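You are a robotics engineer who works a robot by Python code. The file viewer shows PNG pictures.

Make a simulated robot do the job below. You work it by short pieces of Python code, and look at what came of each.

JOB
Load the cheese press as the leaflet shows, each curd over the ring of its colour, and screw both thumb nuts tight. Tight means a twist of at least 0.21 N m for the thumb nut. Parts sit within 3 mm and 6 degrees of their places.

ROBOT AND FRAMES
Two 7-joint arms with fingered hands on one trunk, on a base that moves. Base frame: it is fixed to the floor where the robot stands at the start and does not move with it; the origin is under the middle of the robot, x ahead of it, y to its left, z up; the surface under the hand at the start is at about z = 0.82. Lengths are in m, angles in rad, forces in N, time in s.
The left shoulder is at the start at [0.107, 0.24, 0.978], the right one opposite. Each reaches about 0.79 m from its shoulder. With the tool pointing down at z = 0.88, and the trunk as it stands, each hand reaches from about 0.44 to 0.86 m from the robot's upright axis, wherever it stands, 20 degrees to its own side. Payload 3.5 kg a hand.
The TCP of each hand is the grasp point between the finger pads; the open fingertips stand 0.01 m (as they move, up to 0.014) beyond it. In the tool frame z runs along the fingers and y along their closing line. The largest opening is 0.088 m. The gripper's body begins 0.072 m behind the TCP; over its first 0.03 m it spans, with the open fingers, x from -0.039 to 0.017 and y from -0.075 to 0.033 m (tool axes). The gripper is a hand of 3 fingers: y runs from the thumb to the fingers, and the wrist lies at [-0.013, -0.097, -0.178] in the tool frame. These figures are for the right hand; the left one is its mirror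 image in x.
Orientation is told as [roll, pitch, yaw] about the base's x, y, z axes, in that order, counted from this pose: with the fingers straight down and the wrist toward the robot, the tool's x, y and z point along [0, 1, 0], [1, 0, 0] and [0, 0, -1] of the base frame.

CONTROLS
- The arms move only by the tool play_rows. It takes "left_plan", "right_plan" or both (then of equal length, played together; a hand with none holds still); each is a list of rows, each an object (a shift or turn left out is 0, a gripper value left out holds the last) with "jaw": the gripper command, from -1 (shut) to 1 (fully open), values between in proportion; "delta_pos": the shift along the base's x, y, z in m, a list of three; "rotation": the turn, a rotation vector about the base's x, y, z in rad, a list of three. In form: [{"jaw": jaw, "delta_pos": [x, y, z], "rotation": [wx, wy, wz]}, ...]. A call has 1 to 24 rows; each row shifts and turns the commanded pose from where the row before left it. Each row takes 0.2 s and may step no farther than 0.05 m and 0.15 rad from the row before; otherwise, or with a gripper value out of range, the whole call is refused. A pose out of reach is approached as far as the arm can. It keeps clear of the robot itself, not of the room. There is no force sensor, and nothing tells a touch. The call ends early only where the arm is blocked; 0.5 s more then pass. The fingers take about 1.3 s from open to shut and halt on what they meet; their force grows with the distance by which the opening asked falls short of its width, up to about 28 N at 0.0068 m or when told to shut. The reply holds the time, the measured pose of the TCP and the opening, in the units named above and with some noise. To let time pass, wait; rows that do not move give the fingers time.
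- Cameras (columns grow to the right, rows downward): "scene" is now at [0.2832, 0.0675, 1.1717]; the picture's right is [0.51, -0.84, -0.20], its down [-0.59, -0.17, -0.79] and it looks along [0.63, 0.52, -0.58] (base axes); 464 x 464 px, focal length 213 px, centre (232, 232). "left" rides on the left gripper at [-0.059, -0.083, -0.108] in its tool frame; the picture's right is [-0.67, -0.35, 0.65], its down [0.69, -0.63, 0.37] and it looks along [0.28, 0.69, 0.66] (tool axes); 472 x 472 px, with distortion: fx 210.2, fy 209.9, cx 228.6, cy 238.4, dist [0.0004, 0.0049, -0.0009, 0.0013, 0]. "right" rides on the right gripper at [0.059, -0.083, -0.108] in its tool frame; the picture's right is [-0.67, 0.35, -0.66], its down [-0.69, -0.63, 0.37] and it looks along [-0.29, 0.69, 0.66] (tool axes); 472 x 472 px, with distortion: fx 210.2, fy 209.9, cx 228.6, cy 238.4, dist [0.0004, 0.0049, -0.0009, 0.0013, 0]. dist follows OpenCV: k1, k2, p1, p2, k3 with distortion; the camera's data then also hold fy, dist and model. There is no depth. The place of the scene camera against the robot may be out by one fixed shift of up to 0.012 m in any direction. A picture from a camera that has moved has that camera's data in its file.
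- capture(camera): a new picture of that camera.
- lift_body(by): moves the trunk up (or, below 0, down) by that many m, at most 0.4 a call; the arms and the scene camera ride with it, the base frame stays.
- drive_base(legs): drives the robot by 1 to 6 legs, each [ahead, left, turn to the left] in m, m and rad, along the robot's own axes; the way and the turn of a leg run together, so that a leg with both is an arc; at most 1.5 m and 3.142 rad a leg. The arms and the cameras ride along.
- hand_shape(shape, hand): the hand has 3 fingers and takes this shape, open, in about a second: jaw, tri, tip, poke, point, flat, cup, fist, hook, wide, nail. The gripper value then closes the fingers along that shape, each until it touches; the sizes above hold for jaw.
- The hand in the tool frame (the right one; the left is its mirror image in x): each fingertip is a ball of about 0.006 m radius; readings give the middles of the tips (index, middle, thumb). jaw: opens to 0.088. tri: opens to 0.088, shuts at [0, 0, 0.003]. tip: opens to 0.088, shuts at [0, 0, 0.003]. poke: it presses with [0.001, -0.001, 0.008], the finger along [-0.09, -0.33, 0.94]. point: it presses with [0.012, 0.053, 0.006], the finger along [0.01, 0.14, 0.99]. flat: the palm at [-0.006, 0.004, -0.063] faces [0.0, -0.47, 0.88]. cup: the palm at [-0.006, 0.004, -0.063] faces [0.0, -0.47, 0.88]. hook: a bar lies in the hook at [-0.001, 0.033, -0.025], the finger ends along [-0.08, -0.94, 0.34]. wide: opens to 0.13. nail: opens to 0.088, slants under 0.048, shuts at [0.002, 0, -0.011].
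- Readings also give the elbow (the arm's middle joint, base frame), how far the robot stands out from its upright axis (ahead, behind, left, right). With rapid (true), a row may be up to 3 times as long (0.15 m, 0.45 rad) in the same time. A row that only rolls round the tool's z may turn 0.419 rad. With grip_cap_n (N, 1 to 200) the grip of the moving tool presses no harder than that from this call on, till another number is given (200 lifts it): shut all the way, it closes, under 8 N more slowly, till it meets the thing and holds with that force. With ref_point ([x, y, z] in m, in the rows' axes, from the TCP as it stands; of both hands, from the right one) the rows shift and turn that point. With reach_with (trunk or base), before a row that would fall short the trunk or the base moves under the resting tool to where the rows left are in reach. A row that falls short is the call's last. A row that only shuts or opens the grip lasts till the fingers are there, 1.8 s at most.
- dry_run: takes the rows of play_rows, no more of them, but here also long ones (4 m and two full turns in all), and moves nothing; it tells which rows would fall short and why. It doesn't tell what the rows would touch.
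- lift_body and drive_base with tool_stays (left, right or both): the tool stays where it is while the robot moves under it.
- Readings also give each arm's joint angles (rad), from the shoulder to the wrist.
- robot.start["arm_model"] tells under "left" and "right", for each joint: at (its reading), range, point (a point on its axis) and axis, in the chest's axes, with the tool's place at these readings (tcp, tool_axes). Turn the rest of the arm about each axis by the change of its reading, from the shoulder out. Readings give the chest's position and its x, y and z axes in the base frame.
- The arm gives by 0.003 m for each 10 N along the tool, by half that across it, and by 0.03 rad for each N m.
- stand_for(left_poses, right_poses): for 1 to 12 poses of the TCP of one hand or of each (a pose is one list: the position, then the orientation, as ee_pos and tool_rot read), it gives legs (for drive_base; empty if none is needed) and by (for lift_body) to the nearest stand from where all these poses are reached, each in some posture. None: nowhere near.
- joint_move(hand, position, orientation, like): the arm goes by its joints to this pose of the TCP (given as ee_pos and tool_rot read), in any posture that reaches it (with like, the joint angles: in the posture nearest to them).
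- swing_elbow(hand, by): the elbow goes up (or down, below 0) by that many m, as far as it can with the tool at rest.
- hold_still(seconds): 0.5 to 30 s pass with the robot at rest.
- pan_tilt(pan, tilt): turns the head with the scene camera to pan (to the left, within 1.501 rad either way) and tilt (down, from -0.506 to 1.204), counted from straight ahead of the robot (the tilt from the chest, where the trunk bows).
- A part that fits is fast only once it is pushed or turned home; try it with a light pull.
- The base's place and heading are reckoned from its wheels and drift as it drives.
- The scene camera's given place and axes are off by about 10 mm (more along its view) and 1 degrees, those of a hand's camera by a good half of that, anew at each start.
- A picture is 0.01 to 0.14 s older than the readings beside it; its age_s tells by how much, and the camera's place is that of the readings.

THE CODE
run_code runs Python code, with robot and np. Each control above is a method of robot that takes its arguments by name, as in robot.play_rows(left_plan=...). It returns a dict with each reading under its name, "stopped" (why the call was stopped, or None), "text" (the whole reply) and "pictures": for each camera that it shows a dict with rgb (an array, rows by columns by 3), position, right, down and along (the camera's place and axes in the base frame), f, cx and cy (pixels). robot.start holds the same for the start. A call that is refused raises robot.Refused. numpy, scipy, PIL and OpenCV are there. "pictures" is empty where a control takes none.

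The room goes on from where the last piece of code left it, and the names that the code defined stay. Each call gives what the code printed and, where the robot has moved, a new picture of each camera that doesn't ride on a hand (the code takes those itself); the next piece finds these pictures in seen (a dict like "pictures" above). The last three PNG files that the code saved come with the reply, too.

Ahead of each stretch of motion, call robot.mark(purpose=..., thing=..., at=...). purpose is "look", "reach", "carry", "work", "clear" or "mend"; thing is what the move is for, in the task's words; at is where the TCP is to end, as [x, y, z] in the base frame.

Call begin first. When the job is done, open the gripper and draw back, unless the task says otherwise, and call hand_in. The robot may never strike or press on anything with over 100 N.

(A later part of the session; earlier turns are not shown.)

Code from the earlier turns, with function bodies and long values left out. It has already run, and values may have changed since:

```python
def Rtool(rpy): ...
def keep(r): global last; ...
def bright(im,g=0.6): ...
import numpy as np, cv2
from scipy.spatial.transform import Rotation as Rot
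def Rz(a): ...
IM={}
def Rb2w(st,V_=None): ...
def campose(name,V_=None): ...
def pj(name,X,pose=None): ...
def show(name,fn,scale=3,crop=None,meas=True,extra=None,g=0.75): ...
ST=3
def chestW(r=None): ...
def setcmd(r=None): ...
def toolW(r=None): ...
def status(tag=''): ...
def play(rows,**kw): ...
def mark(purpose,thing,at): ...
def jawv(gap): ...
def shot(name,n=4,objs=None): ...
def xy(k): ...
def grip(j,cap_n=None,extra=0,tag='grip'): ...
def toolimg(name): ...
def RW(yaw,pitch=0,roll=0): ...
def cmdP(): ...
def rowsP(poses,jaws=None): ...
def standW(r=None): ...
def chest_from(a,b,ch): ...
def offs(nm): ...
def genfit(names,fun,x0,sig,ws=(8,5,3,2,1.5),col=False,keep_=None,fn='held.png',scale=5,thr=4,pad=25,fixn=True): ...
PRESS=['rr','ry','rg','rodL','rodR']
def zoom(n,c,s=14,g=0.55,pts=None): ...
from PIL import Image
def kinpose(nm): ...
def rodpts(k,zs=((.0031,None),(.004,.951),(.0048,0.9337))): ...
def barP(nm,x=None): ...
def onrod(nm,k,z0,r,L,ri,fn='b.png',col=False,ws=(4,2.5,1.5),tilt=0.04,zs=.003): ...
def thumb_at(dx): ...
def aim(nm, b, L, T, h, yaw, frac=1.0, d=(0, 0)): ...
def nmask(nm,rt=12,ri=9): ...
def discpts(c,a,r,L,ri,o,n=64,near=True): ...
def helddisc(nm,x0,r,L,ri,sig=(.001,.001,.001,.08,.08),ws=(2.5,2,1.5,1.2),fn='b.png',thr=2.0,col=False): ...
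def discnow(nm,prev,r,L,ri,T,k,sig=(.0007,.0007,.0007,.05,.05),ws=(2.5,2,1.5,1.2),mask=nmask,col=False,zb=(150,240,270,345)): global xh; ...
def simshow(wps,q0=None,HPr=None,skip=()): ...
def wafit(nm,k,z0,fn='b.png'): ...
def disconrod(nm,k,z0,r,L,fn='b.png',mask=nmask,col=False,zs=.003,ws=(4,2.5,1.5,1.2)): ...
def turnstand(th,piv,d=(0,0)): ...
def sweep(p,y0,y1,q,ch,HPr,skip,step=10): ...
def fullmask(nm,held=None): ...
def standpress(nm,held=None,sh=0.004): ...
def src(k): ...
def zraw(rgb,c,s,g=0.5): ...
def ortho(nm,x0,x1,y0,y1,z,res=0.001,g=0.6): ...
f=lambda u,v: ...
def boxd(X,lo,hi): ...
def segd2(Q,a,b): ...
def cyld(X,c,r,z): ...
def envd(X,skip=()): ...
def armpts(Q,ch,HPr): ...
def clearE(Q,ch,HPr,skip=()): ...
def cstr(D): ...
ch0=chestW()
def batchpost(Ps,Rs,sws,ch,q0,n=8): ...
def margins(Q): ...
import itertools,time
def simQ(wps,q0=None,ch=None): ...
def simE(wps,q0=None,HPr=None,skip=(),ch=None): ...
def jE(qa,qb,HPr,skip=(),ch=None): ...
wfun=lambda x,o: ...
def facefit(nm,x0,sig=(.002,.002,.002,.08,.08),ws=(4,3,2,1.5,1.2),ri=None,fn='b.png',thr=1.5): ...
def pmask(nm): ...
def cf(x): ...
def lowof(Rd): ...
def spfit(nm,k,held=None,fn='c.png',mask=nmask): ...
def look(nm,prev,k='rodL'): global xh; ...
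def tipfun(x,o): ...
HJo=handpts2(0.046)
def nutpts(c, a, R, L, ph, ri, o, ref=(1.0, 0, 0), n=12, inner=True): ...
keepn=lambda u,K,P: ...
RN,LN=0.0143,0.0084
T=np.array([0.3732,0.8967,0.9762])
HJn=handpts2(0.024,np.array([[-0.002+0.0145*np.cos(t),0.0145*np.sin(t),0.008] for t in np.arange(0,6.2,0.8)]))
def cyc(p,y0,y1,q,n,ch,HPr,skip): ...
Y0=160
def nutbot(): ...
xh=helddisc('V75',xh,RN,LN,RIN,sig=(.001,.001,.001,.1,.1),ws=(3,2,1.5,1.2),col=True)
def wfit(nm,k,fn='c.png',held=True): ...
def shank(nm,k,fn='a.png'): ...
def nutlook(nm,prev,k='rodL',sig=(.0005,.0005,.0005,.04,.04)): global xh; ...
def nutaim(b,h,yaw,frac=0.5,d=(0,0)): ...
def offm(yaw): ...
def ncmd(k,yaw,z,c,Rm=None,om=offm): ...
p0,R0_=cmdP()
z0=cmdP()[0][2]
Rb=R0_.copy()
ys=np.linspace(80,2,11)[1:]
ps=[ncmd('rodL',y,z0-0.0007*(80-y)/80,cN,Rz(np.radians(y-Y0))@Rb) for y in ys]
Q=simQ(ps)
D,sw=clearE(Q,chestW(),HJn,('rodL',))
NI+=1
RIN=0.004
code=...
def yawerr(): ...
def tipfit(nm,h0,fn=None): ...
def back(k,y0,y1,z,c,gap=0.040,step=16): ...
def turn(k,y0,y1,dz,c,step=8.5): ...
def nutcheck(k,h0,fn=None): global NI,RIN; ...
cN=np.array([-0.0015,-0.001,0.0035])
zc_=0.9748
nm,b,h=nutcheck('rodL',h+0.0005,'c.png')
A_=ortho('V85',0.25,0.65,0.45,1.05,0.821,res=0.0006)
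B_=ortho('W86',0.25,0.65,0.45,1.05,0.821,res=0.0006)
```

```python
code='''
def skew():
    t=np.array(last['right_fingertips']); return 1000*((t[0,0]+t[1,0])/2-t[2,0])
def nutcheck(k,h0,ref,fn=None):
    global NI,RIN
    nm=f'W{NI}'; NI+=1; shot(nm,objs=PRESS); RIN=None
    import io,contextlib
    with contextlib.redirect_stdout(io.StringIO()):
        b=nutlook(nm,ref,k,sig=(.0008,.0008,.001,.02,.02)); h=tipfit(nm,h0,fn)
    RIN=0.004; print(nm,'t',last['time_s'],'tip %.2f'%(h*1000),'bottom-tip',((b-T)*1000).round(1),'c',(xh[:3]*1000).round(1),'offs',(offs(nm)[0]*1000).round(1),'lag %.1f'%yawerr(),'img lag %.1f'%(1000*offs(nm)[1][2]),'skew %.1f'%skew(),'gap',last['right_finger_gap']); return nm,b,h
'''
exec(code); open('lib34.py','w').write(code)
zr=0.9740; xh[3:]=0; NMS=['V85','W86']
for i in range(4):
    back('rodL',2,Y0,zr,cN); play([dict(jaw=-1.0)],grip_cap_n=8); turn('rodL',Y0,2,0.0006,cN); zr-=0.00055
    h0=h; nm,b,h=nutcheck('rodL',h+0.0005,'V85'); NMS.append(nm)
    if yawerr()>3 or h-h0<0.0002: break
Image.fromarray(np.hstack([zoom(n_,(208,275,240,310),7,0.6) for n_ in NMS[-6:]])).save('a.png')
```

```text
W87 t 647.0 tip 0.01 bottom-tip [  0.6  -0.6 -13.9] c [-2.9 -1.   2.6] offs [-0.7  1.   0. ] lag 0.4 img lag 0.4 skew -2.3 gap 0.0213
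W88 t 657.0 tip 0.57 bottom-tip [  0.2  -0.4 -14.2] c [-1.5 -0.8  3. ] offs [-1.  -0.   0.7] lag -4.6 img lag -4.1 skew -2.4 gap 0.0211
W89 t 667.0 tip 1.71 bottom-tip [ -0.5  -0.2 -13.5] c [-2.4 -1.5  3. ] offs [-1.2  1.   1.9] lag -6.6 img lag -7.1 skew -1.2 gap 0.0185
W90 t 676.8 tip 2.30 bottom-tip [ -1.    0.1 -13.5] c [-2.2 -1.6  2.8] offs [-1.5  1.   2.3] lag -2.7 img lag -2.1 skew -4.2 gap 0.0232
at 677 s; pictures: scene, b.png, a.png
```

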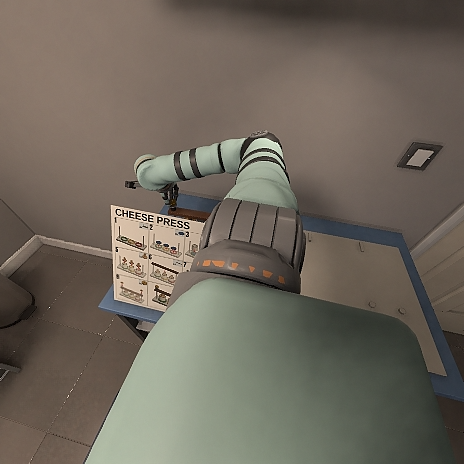

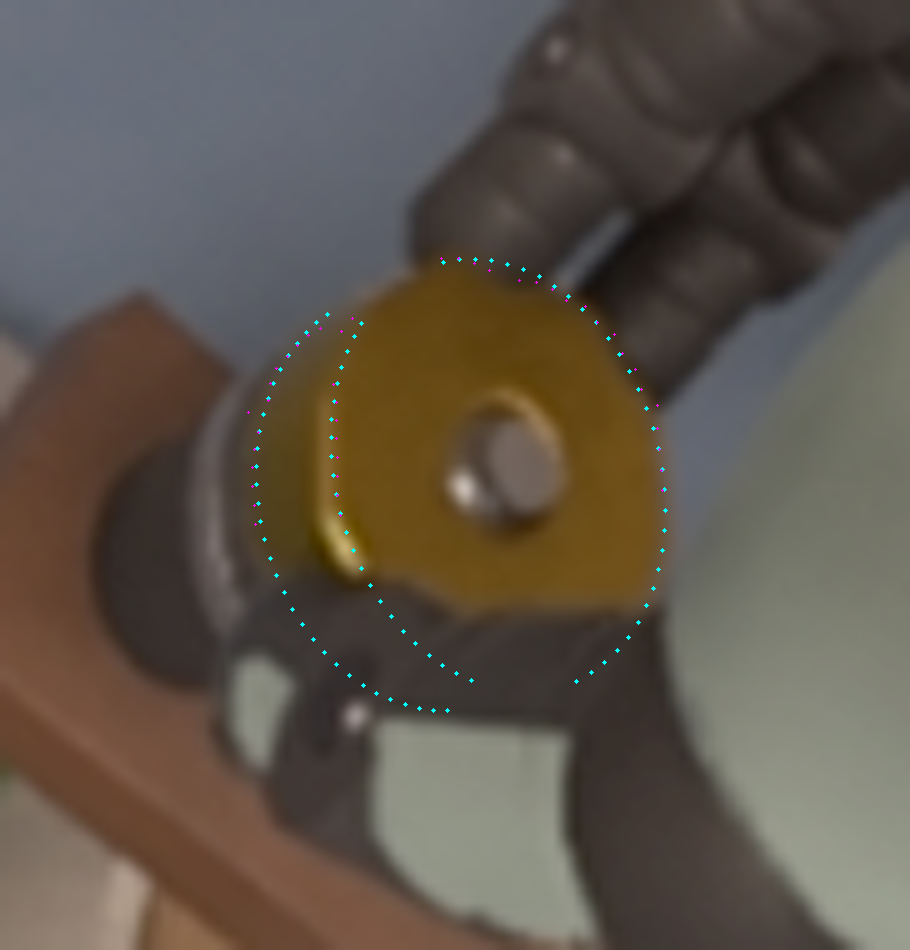

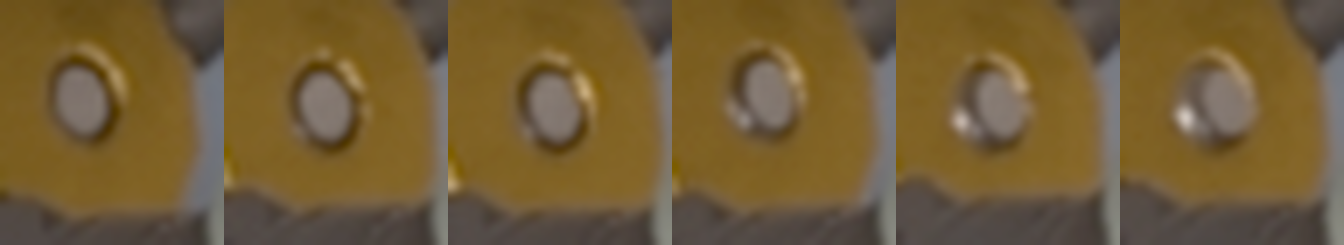

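```python
for i in range(5):
    back('rodL',2,Y0,zr,cN); play([dict(jaw=-1.0)],grip_cap_n=8); turn('rodL',Y0,2,0.0006,cN); zr-=0.00055
    h0=h; nm,b,h=nutcheck('rodL',h+0.0005,'V85'); NMS.append(nm)
    if yawerr()>3 or h-h0<0.0001 or abs(skew()+2.5)>3.5: break
Image.fromarray(np.hstack([zoom(n_,(208,275,240,310),7,0.6) for n_ in NMS[-6:]])).save('a.png'); print(last['right_fingertips'])
```

```text
W91 t 686.6 tip 2.54 bottom-tip [ -1.1   0.2 -14.2] c [-2.4 -1.9  2.9] offs [-1.2  1.3  2.3] lag -10.6 img lag -11.4 skew -3.4 gap 0.02
W92 t 696.3 tip 3.16 bottom-tip [ -1.    0.5 -14.5] c [-1.4 -1.9  3.6] offs [-1.1  0.6  3.1] lag -12.6 img lag -11.3 skew -2.0 gap 0.0204
W93 t 706.2 tip 3.77 bottom-tip [ -1.5   0.4 -14.8] c [-1.9 -2.3  3.8] offs [-1.1  1.   3.6] lag -12.6 img lag -13.1 skew -3.8 gap 0.0215
W94 t 716.1 tip 4.36 bottom-tip [ -1.4   0.3 -15.5] c [-1.4 -2.3  4.9] offs [-1.   0.4  4.5] lag -12.6 img lag -14.4 skew -4.8 gap 0.0191
W95 t 726.0 tip 4.75 bottom-tip [ -1.5   0.5 -15.8] c [-1.8 -2.5  5.3] offs [-0.9  0.9  5.2] lag -15.7 img lag -13.9 skew -3.4 gap 0.0192
[[0.0054, 0.0127, 0.0034], [-0.0083, 0.0152, 0.0042], [0.002, -0.0207, 0.0031]]
at 726 s; pictures: scene, b.png, a.png
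```

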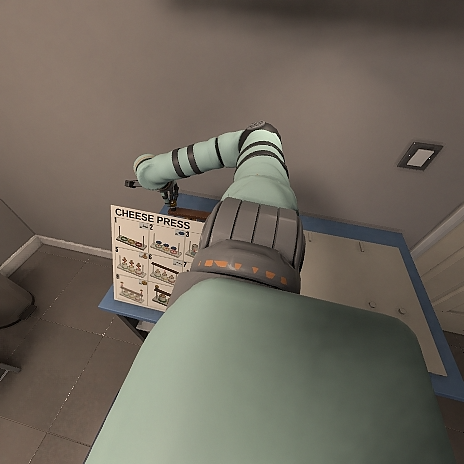

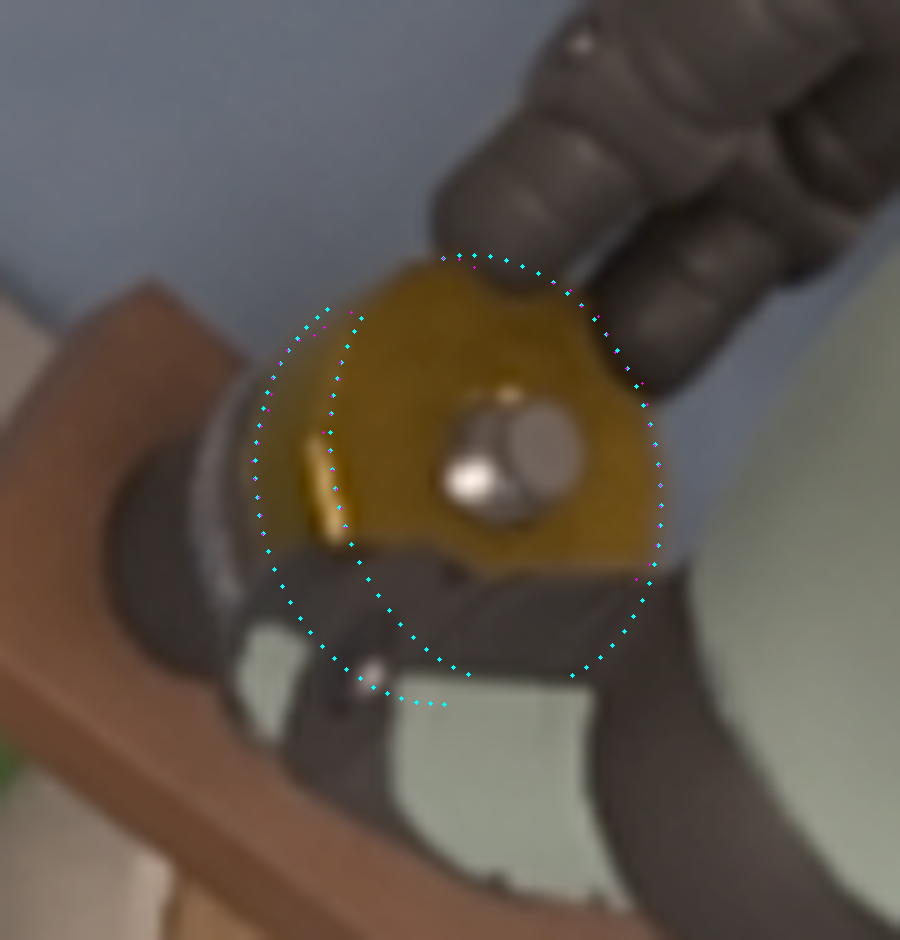

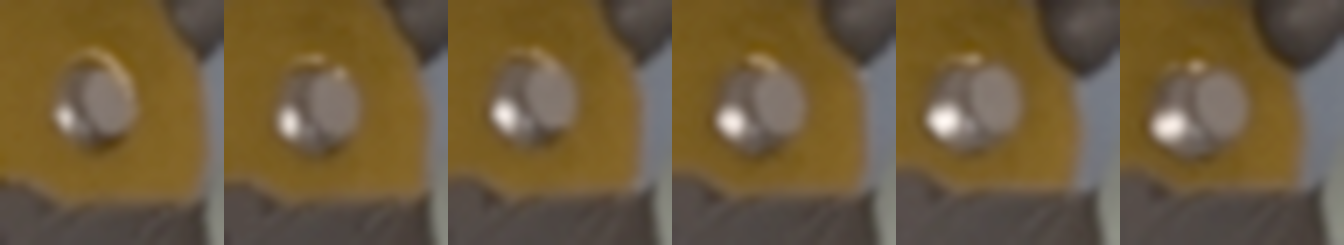

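```python
status(); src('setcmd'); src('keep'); print(last['text'][:1500]); print(chestW(),ch0)
for n_ in NMS: 
    r=IM[n_]['r']; print(n_,kinpose(n_)[0].round(4),np.round(r['right_joint angles'],2),r['chest position'],r['robot x, y, heading'])
```

```text
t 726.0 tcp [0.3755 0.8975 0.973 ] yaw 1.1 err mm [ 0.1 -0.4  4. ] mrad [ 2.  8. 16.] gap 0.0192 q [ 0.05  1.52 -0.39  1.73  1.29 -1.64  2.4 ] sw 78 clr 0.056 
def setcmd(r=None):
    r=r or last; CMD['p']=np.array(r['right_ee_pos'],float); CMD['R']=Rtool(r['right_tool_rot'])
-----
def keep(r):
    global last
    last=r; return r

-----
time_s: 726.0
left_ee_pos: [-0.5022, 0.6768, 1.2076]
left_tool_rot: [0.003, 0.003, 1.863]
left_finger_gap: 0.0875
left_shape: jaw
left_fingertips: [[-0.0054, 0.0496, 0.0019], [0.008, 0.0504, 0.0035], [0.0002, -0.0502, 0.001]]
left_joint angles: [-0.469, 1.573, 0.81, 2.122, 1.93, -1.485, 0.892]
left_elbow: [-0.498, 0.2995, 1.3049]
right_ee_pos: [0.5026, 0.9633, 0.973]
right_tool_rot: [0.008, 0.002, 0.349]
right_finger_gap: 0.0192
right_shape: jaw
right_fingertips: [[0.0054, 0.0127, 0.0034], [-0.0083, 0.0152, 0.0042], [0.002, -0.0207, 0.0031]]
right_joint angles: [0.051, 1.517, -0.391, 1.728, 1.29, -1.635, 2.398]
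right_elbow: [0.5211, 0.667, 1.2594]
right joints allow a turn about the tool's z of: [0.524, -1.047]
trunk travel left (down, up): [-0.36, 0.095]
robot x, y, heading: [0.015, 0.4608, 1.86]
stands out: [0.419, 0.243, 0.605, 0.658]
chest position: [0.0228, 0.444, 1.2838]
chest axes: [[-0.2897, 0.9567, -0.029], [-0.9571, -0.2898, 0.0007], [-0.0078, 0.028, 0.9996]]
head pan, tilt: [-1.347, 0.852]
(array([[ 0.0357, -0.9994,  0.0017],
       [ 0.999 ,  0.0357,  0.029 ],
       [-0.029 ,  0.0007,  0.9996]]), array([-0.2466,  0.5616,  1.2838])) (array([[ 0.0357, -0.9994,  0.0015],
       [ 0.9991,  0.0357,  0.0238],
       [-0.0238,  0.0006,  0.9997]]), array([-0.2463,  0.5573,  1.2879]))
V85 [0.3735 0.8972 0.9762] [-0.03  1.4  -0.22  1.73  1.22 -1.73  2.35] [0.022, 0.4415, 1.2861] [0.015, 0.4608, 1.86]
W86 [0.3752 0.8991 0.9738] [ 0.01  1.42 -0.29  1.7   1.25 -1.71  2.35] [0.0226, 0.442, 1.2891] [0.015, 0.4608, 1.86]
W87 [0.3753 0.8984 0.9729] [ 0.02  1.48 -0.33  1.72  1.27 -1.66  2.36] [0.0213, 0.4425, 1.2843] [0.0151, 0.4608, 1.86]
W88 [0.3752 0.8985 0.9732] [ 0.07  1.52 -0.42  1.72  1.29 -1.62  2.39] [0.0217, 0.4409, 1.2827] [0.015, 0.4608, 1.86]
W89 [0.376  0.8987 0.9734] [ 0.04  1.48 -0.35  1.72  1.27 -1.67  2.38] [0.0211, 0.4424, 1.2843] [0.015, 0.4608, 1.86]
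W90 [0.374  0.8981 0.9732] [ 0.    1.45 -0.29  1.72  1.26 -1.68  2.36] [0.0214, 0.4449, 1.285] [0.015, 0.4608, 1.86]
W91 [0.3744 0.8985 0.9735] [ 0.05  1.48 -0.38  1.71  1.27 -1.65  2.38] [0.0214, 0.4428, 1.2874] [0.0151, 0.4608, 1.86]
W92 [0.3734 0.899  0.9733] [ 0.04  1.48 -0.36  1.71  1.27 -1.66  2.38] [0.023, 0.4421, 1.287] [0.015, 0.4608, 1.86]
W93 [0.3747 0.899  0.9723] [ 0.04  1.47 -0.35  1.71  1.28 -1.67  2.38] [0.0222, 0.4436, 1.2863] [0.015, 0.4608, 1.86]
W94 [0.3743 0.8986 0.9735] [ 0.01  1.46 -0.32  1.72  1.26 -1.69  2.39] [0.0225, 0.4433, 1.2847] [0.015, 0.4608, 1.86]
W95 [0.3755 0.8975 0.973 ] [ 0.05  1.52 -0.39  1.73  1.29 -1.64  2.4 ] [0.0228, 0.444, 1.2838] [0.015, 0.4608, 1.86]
at 726 s; pictures: none, as the robot has not moved
```

```python
def turnwatch(k,y0,y1,dz,c,step=8.5,part=34,lim=6.0,tag=''):
    ys=np.linspace(y0,y1,int(np.ceil(abs(y1-y0)/part))+1); out=[]
    for a_,b_ in zip(ys[:-1],ys[1:]):
        turn(k,a_,b_,dz*(a_-b_)/(y0-y1),c,step); e=(toolW()[0]-cmdP()[0])*1000; print(f'   yaw {b_:.0f} lag {yawerr():.1f} skew {skew():.1f} err',e.round(1),'gap',last['right_finger_gap'],last['right_fingertips']); out.append((b_,yawerr(),skew()))
        if yawerr()>lim or abs(skew()+2.5)>5: break
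    return out
play([dict(jaw=float(jawv(0.040)))]); status('open'); setcmd()
def back(k,y0,y1,z,c,gap=0.040,step=16):
    if last['right_finger_gap']<gap-0.004: play([dict(jaw=float(jawv(gap)))]); setcmd()
    n=int(np.ceil(abs(y1-y0)/step)); f=np.arange(1,n+1)/n; f=0.5*f+0.5*(f*f*(3-2*f)); z0=cmdP()[0][2]
    ps=[ncmd(k,y0+(y1-y0)*a,z0+(z-z0)*a,c) for a in f]; Q=simQ(ps); D,sw=clearE(Q,chestW(),HJo,(k,)); assert min(D['leaf'].min(),D['wall'].min())>0.018,cstr(D)
    play(rowsP(ps),rapid=True)
zr=0.9700; back('rodL',2,Y0,zr,cN); status('back')
play([dict(jaw=-1.0)],grip_cap_n=8); print('lag',yawerr(),skew())
o=turnwatch('rodL',Y0,2,0.0006,cN,part=80)
nm,b,h=nutcheck('rodL',h+0.0005,'V85'); NMS.append(nm)
```

```text
open t 727.2 tcp [0.3742 0.8962 0.9731] yaw 1.2 err mm [-1.3 -1.7  4.1] mrad [-0.  2. 15.] gap 0.0398 q [ 0.05  1.52 -0.39  1.73  1.29 -1.64  2.4 ] sw 78 clr 0.054 
back t 730.1 tcp [0.3711 0.8939 0.9695] yaw 160.1 err mm [ 0.8 -0.8 -0.5] mrad [-3. -5. -2.] gap 0.0399 q [ 0.3   1.26 -0.23  0.79  2.59 -1.95 -1.27] sw 99 clr 0.078 
lag -3.263859144890515 -2.6500000000000004
   yaw 81 lag -1.5 skew -2.2 err [-0.6 -0.3 -0.3] gap 0.0196 [[0.0048, 0.0151, 0.003], [-0.0084, 0.015, 0.0043], [0.0004, -0.0203, 0.003]]
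   yaw 2 lag -3.6 skew -1.8 err [-1.2 -0.3  1. ] gap 0.0192 [[0.0048, 0.0151, 0.003], [-0.0089, 0.0142, 0.0044], [-0.0003, -0.0212, 0.0036]]
W96 t 736.4 tip 5.59 bottom-tip [ -0.3  -0.3 -17.7] c [-1.  -1.5  4.1] offs [-0.8 -0.5  1.7] lag -3.6 img lag -3.9 skew -1.8 gap 0.0192
at 736 s; pictures: scene, b.png
```

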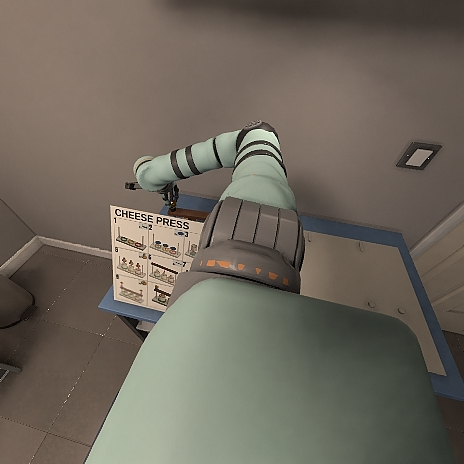

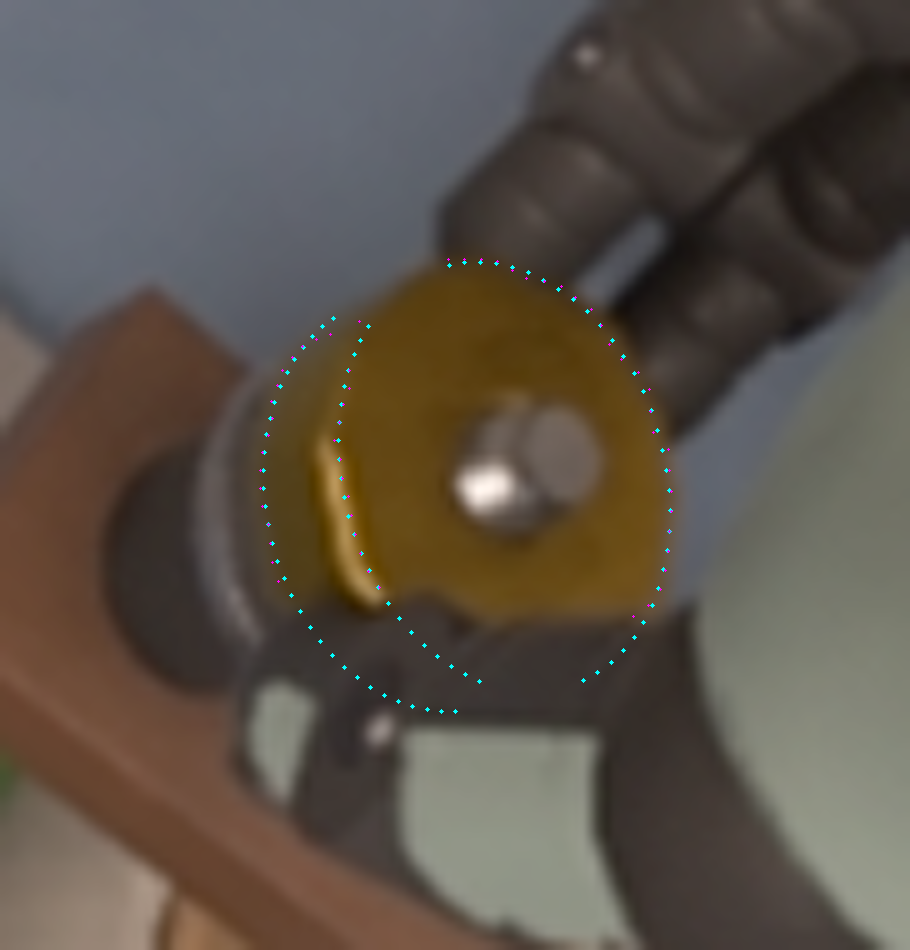

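```python
for i in range(3):
    zr-=0.0006; back('rodL',2,Y0,zr,cN); play([dict(jaw=-1.0)],grip_cap_n=8); l0=yawerr(); print('lag0 %.1f skew %.1f'%(l0,skew()))
    o=turnwatch('rodL',Y0,2,0.0006,cN,part=80,lim=l0+5)
    h0=h; nm,b,h=nutcheck('rodL',h+0.0005,'V85' if o[-1][0]<10 else None); NMS.append(nm)
    if o[-1][0]>10 or yawerr()>l0+4 or h-h0<0.00015 or abs(skew()+2.5)>3: break
Image.fromarray(np.hstack([zoom(n_,(208,275,240,310),7,0.6) for n_ in NMS[-6:]])).save('a.png')
```

```text
lag0 0.7 skew -2.1
   yaw 81 lag 4.5 skew -2.4 err [-2.  -0.4  0.4] gap 0.0196 [[0.0057, 0.0141, 0.004], [-0.0103, 0.0157, 0.0034], [0.0001, -0.0185, 0.0028]]
   yaw 2 lag -1.6 skew -0.3 err [0.  1.  0.6] gap 0.0205 [[0.0059, 0.0126, 0.0027], [-0.0093, 0.0149, 0.0027], [-0.0014, -0.0204, 0.002]]
W97 t 746.6 tip 5.97 bottom-tip [ -0.4   0.2 -18.1] c [-2.9 -2.1  3.1] offs [-0.4  1.8  0.9] lag -1.6 img lag 1.6 skew -0.3 gap 0.0205
lag0 2.7 skew -2.9
   yaw 81 lag -2.5 skew -3.2 err [-0.4  2.6  0.8] gap 0.021 [[0.0045, 0.013, 0.0034], [-0.0091, 0.014, 0.003], [0.0009, -0.0208, 0.002]]
   yaw 2 lag -4.6 skew -2.9 err [-0.2  1.2  0.7] gap 0.0187 [[0.0045, 0.013, 0.0034], [-0.0091, 0.0148, 0.0035], [0.0006, -0.021, 0.0031]]
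W98 t 757.0 tip 6.39 bottom-tip [ -0.6   0.2 -18.7] c [-2.3 -2.2  3. ] offs [-0.4  1.3  0.9] lag -4.6 img lag -1.8 skew -2.9 gap 0.0187
lag0 -0.3 skew -2.1
   yaw 81 lag 0.6 skew -1.4 err [-1.3 -1.4 -1.7] gap 0.0217 [[0.0051, 0.0139, 0.0049], [-0.0103, 0.0148, 0.0027], [-0.0012, -0.0214, 0.0016]]
   yaw 2 lag -4.6 skew -2.0 err [-0.4  2.6 -0.5] gap 0.0213 [[0.0057, 0.013, 0.0029], [-0.0089, 0.0147, 0.0031], [0.0004, -0.0203, 0.0023]]
W99 t 767.4 tip 6.90 bottom-tip [ -0.2   0.1 -18.9] c [-2.5 -1.4  1.9] offs [-0.8  1.3  0.1] lag -4.6 img lag -2.7 skew -2.0 gap 0.0213
at 767 s; pictures: scene, b.png, a.png
```

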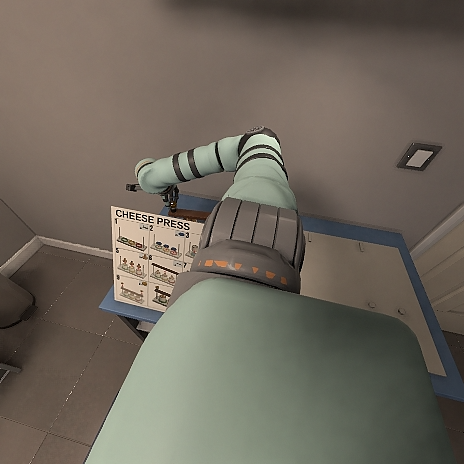

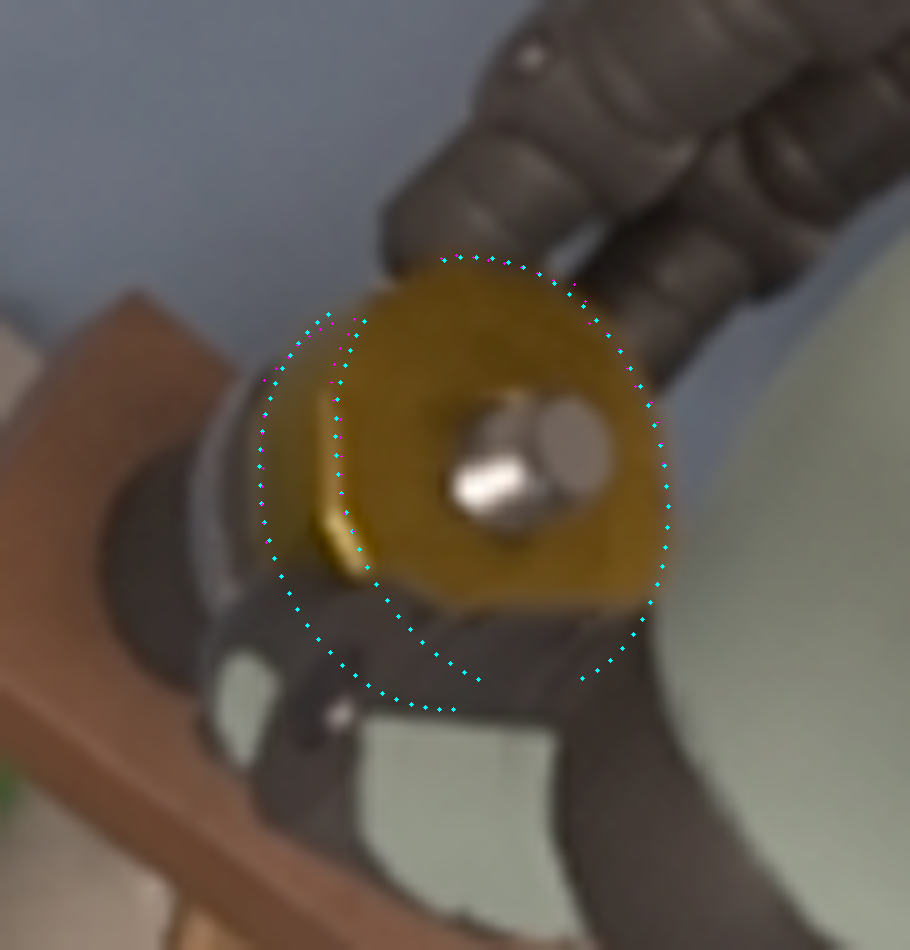

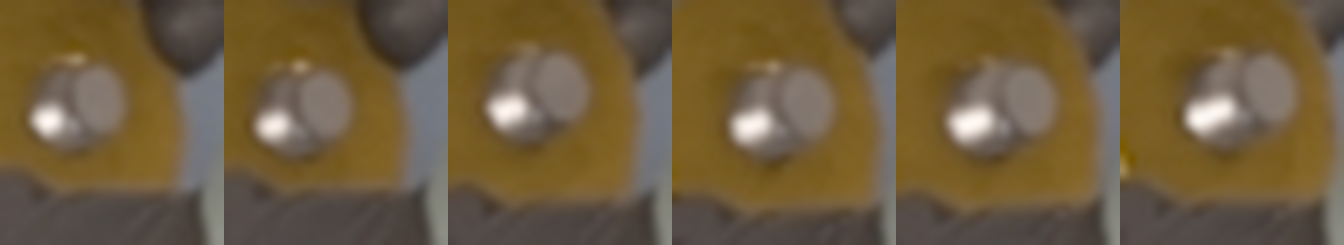

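```python
P_=np.vstack([rodpts(k,((.0031,0.9762),(.0144,.958),(.0098,.9356))) for k in ('rodL','rodR')])
Image.fromarray(zoom('V85',(120,250,440,471),4,0.6,pts=P_)).save('a.png'); Image.fromarray(zoom('W99',(120,250,440,471),4,0.6,pts=P_)).save('b.png')
Image.fromarray(zoom('W93',(120,250,440,471),4,0.6,pts=P_)).save('c.png')
```

```text
at 767 s; pictures: a.png, b.png, c.png
```

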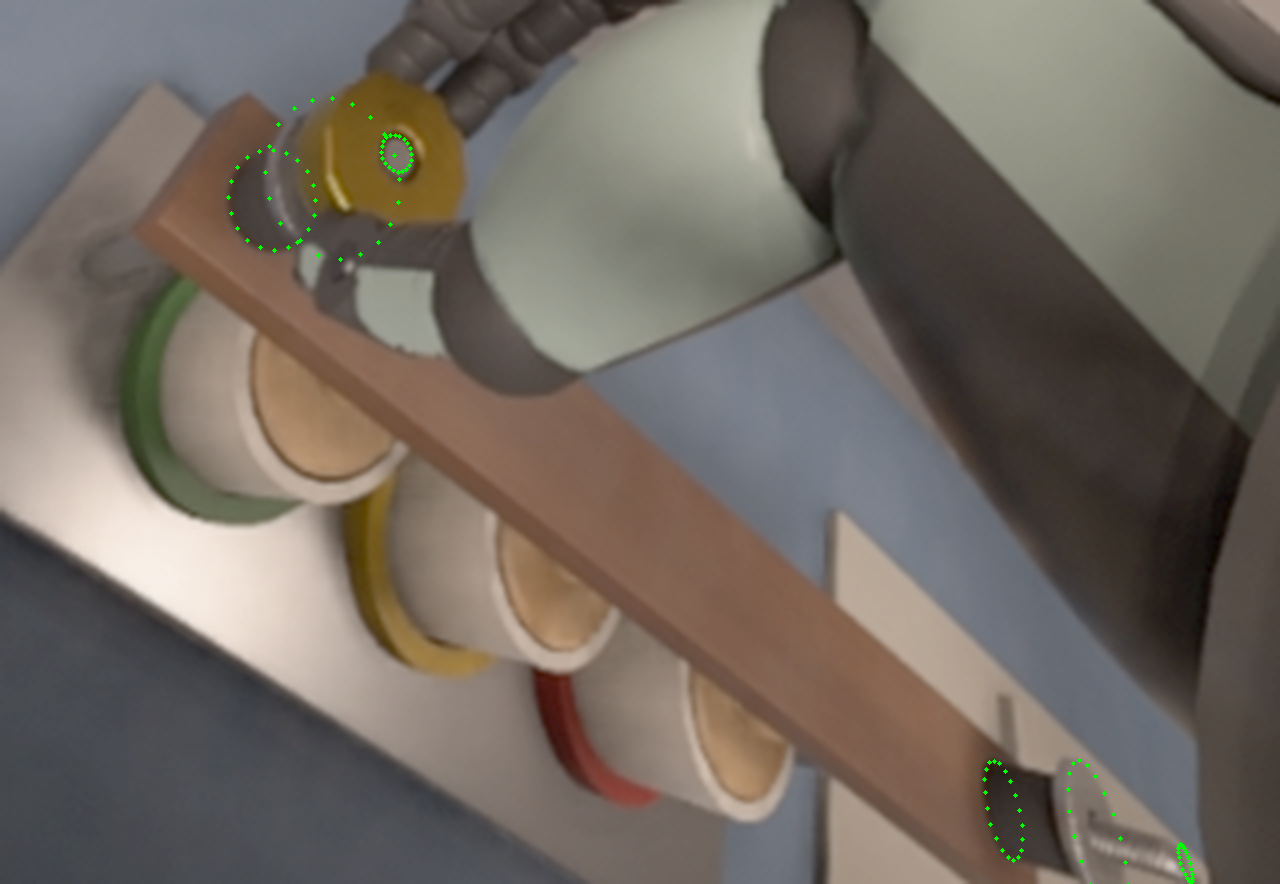

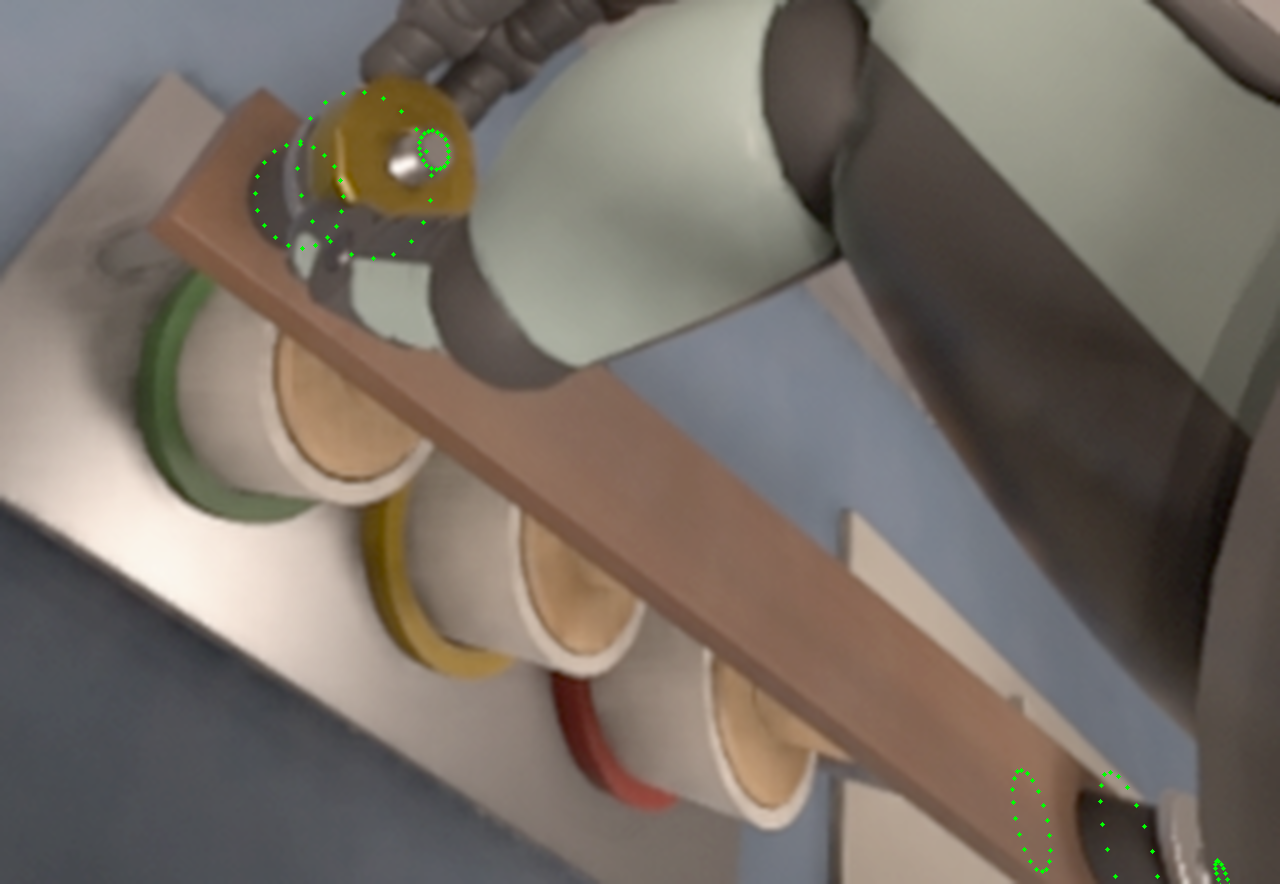

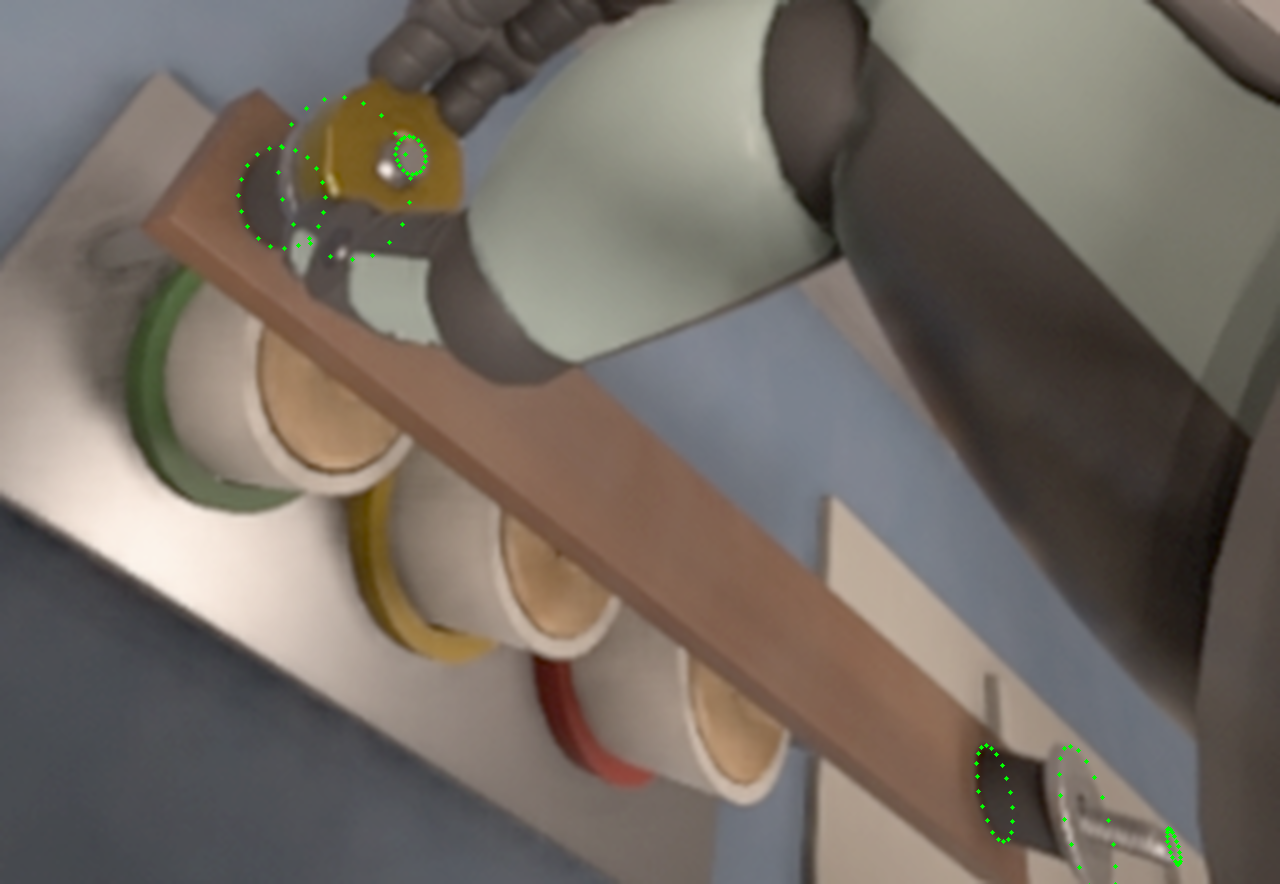

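```python
ims=[]
for n_ in ('W92','W93','W94','W95','W96','W97','W98','W99'):
    o,Rc_=campose(n_); c=np.r_[xy('rodR'),0]; e1=o-c; e1[2]=0; e1/=np.linalg.norm(e1); rt=np.cross([0,0,1.],e1)
    zs=np.arange(0.99,0.905,-0.00012); ss=np.arange(-0.004,0.016,0.00012); Z,S=np.meshgrid(zs,ss,indexing='ij')
    P=c[None,None]+S[...,None]*rt+0.0098*e1+Z[...,None]*[0,0,1.]; u=pj(n_,P.reshape(-1,3))
    im=cv2.remap(bright(IM[n_]['p']['rgb'],0.6),u[:,0].reshape(Z.shape).astype(np.float32),u[:,1].reshape(Z.shape).astype(np.float32),cv2.INTER_CUBIC)
    for z in (0.9356,0.9406,0.9456,0.9506): r_=int((0.99-z)/0.00012); im[r_,:25]=(0,255,0)
    ims.append(im)
Image.fromarray(np.hstack(ims)).save('a.png')
```

```text
at 767 s; pictures: a.png
```

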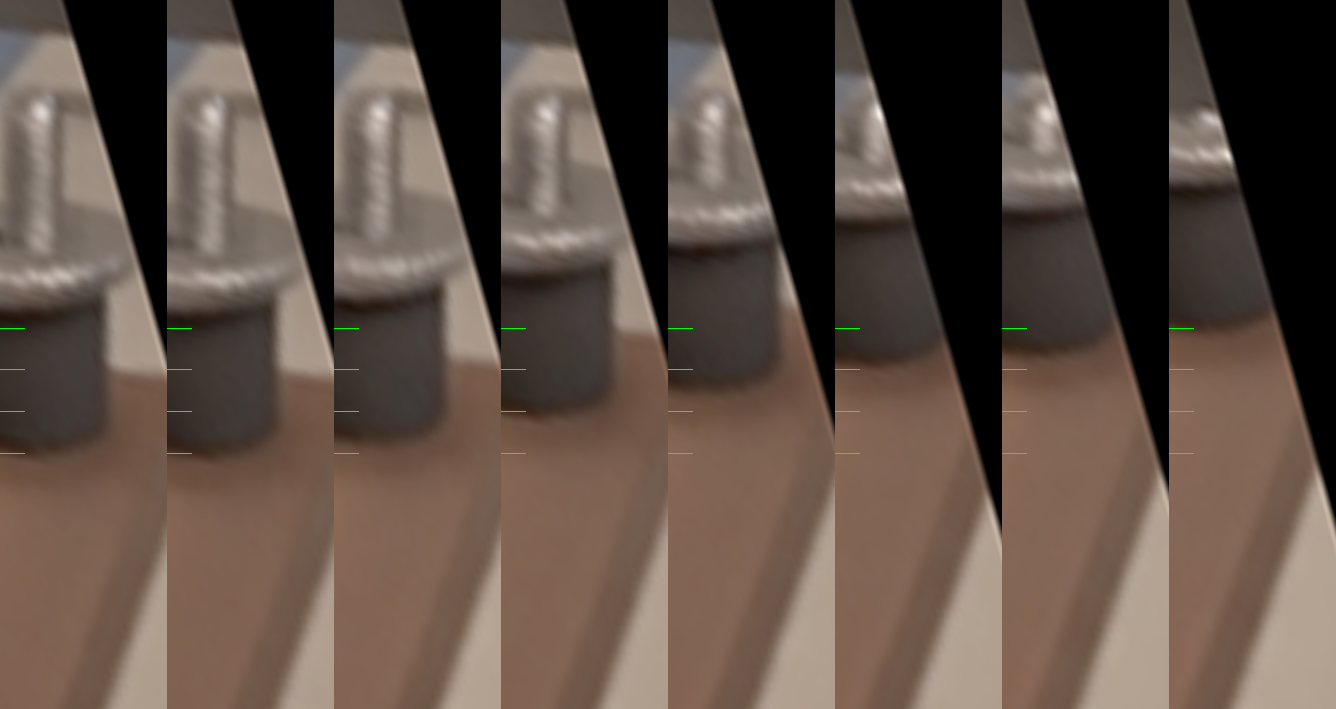

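```python
mark('mend','thumb nut',cmdP()[0])
def strip(nms):
    ims=[]
    for n_ in nms:
        o,Rc_=campose(n_); c=np.r_[xy('rodR'),0]; e1=o-c; e1[2]=0; e1/=np.linalg.norm(e1); rt=np.cross([0,0,1.],e1)
        zs=np.arange(0.99,0.905,-0.00012); ss=np.arange(-0.004,0.016,0.00012); Z,S=np.meshgrid(zs,ss,indexing='ij')
        P=c[None,None]+S[...,None]*rt+0.0098*e1+Z[...,None]*[0,0,1.]; u=pj(n_,P.reshape(-1,3))
        im=cv2.remap(bright(IM[n_]['p']['rgb'],0.6),u[:,0].reshape(Z.shape).astype(np.float32),u[:,1].reshape(Z.shape).astype(np.float32),cv2.INTER_CUBIC)
        for z in (0.9356,0.9406,0.9456,0.9506): r_=int((0.99-z)/0.00012); im[r_,:25]=(0,255,0)
        ims.append(im)
    Image.fromarray(np.hstack(ims)).save('a.png')
zr=0.9683; RV=['W99']
for i in range(3):
    turn('rodL',2,Y0,-0.0006,cN); zr+=0.00055; back('rodL',Y0,2,zr,cN)
    nm,b,h=nutcheck('rodL',h-0.0005,'V85'); RV.append(nm); play([dict(jaw=-1.0)],grip_cap_n=8)
strip(RV+['W93'])
```

```text
W100 t 775.6 tip 4.91 bottom-tip [ -0.6  -1.  -17.7] c [-1.6 -1.4  3.3] offs [-1.  -0.7  1.5] lag 3.4 img lag 2.0 skew -1.1 gap 0.0399
W101 t 785.5 tip 5.29 bottom-tip [  0.5  -0.6 -19.3] c [-2.2 -3.4  3.8] offs [ 1.9  0.5 -0.2] lag -4.6 img lag -2.8 skew -2.3 gap 0.0397
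W102 t 796.3 tip 5.39 bottom-tip [ -0.7  -0.2 -17.2] c [-1.1 -2.3  3.5] offs [-0.4 -0.2  1.1] lag 13.3 img lag 11.7 skew -1.9 gap 0.0403
at 798 s; pictures: scene, b.png, a.png
```

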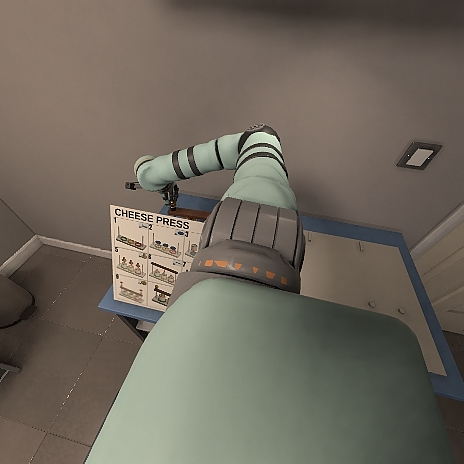

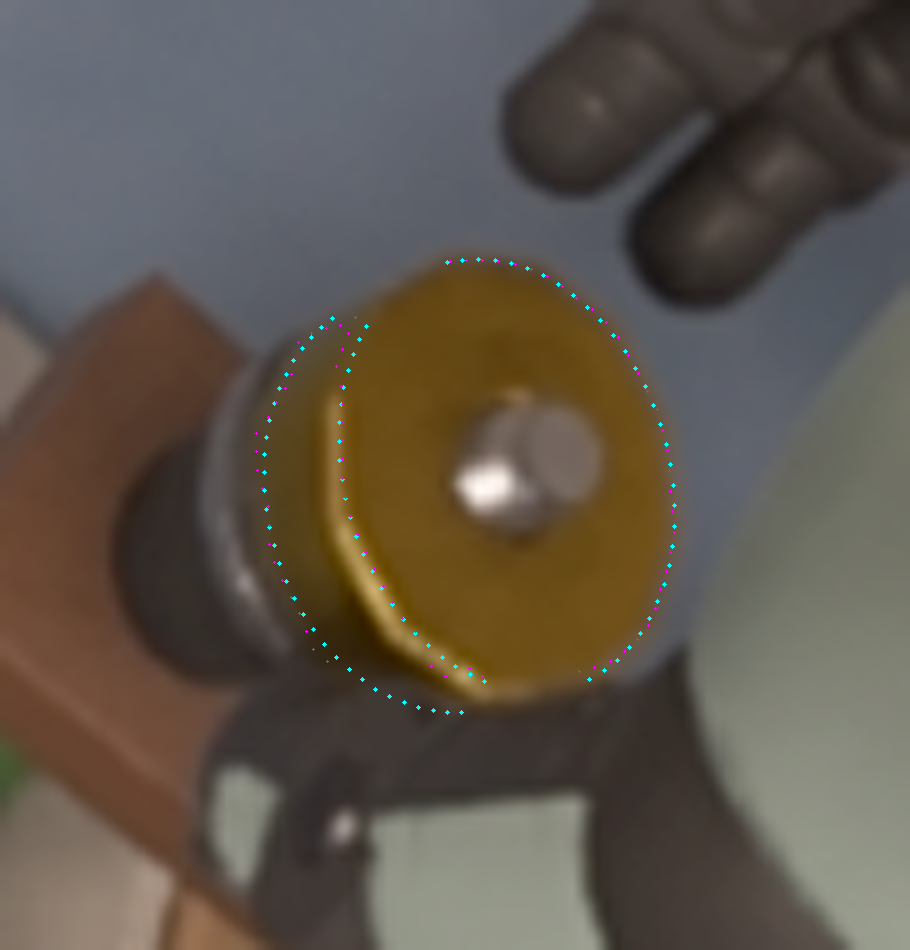

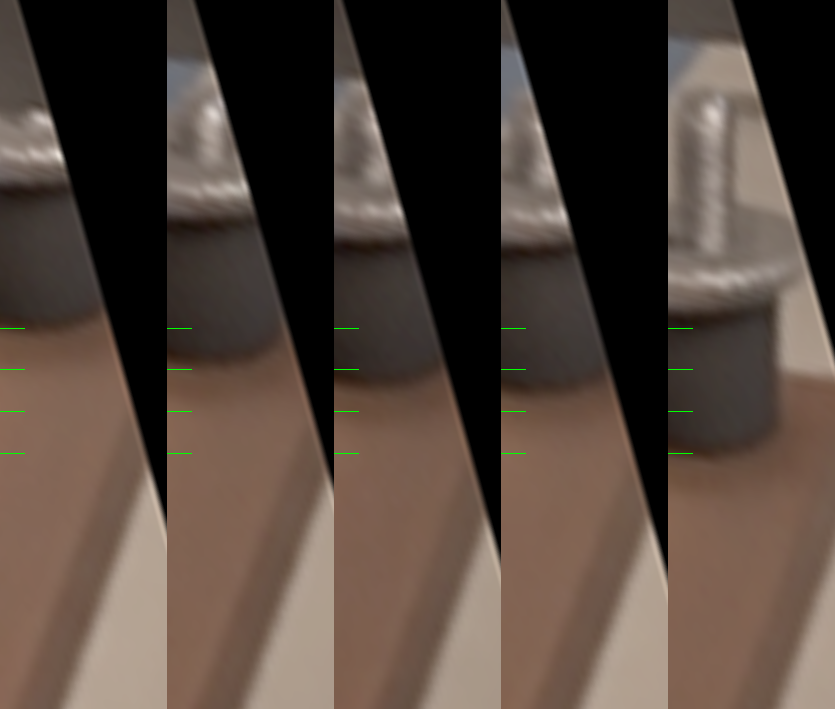

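```python
for i in range(2):
    turn('rodL',2,Y0,-0.0006,cN); zr+=0.00055; back('rodL',Y0,2,zr,cN)
    nm,b,h=nutcheck('rodL',h-0.0005,'V85'); RV.append(nm)
    if i==0: play([dict(jaw=-1.0)],grip_cap_n=8)
strip(RV[-3:]+['W94','W93'])
ch=chestW(); qn=np.array(last['right_joint angles']); TR=np.r_[xy('rodR'),0.9762]
for sy in (0.58,0.5,0.45,0.4):
    c2=chest_from(standW(),[standW()[0]+0.04*(sy-0.58),sy,standW()[2]],ch)
    for k in ('rodR','rodL'):
        ys=np.arange(-10,191,10); C=list(itertools.product(ys,range(60,151,10)))
        Q,ok=batchpost([np.r_[xy(k),0.972]]*len(C),[RW(c[0]) for c in C],[c[1] for c in C],c2,np.array([-0.47,1.3,0.2,1.5,2.0,-1.0,0.0])); D,sw=clearE(Q,c2,HJo,(k,)); cl=np.min([v for kk,v in D.items() if kk!='press'],0); mg=margins(Q)
        g=(ok&(cl>0.025)&(mg>0.2)).reshape(len(ys),-1); print(sy,k,[int(y) for y,r_ in zip(ys,g) if r_.any()])
```

```text
W103 t 806.2 tip 5.76 bottom-tip [ -0.7   0.2 -17. ] c [-1.3 -1.8  1.8] offs [-1.2  0.6 -1. ] lag 1.3 img lag 1.7 skew -2.7 gap 0.0389
W104 t 816.1 tip 4.36 bottom-tip [ -1.1   0.3 -15.5] c [-1.6 -1.3  2.6] offs [-1.8  0.8  0.8] lag -0.6 img lag -1.0 skew -2.3 gap 0.0389
0.58 rodR [-10, 0, 10, 20, 30, 40, 50, 60, 70, 80, 90, 100, 110, 120, 130, 140, 150, 160, 170]
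0.58 rodL [-10, 0, 10, 20, 30, 40, 50, 60, 70, 80, 90, 100, 110, 120, 130, 140, 150, 160, 170, 180, 190]
0.5 rodR [-10, 0, 10, 20, 30, 40, 50, 60, 70, 80, 90, 100, 110, 120, 130, 140, 150, 160, 170]
0.5 rodL [-10, 0, 10, 20, 30, 40, 50, 60, 70, 80, 90, 100, 110, 120, 130, 140]
0.45 rodR [-10, 0, 10, 20, 30, 40, 50, 60, 70, 80, 90, 100, 110, 120, 130, 140, 150, 160, 170, 180]
0.45 rodL [-10, 0, 10, 20, 30, 40, 50, 60, 70, 80, 90, 100, 110, 120]
0.4 rodR [-10, 0, 10, 20, 30, 40, 50, 60, 70, 80, 90, 100, 110, 120, 130, 140, 150, 160, 170, 180]
0.4 rodL [-10, 0, 10, 20, 30, 40, 50, 60, 70, 80, 90, 100]
at 816 s; pictures: scene, b.png, a.png
```

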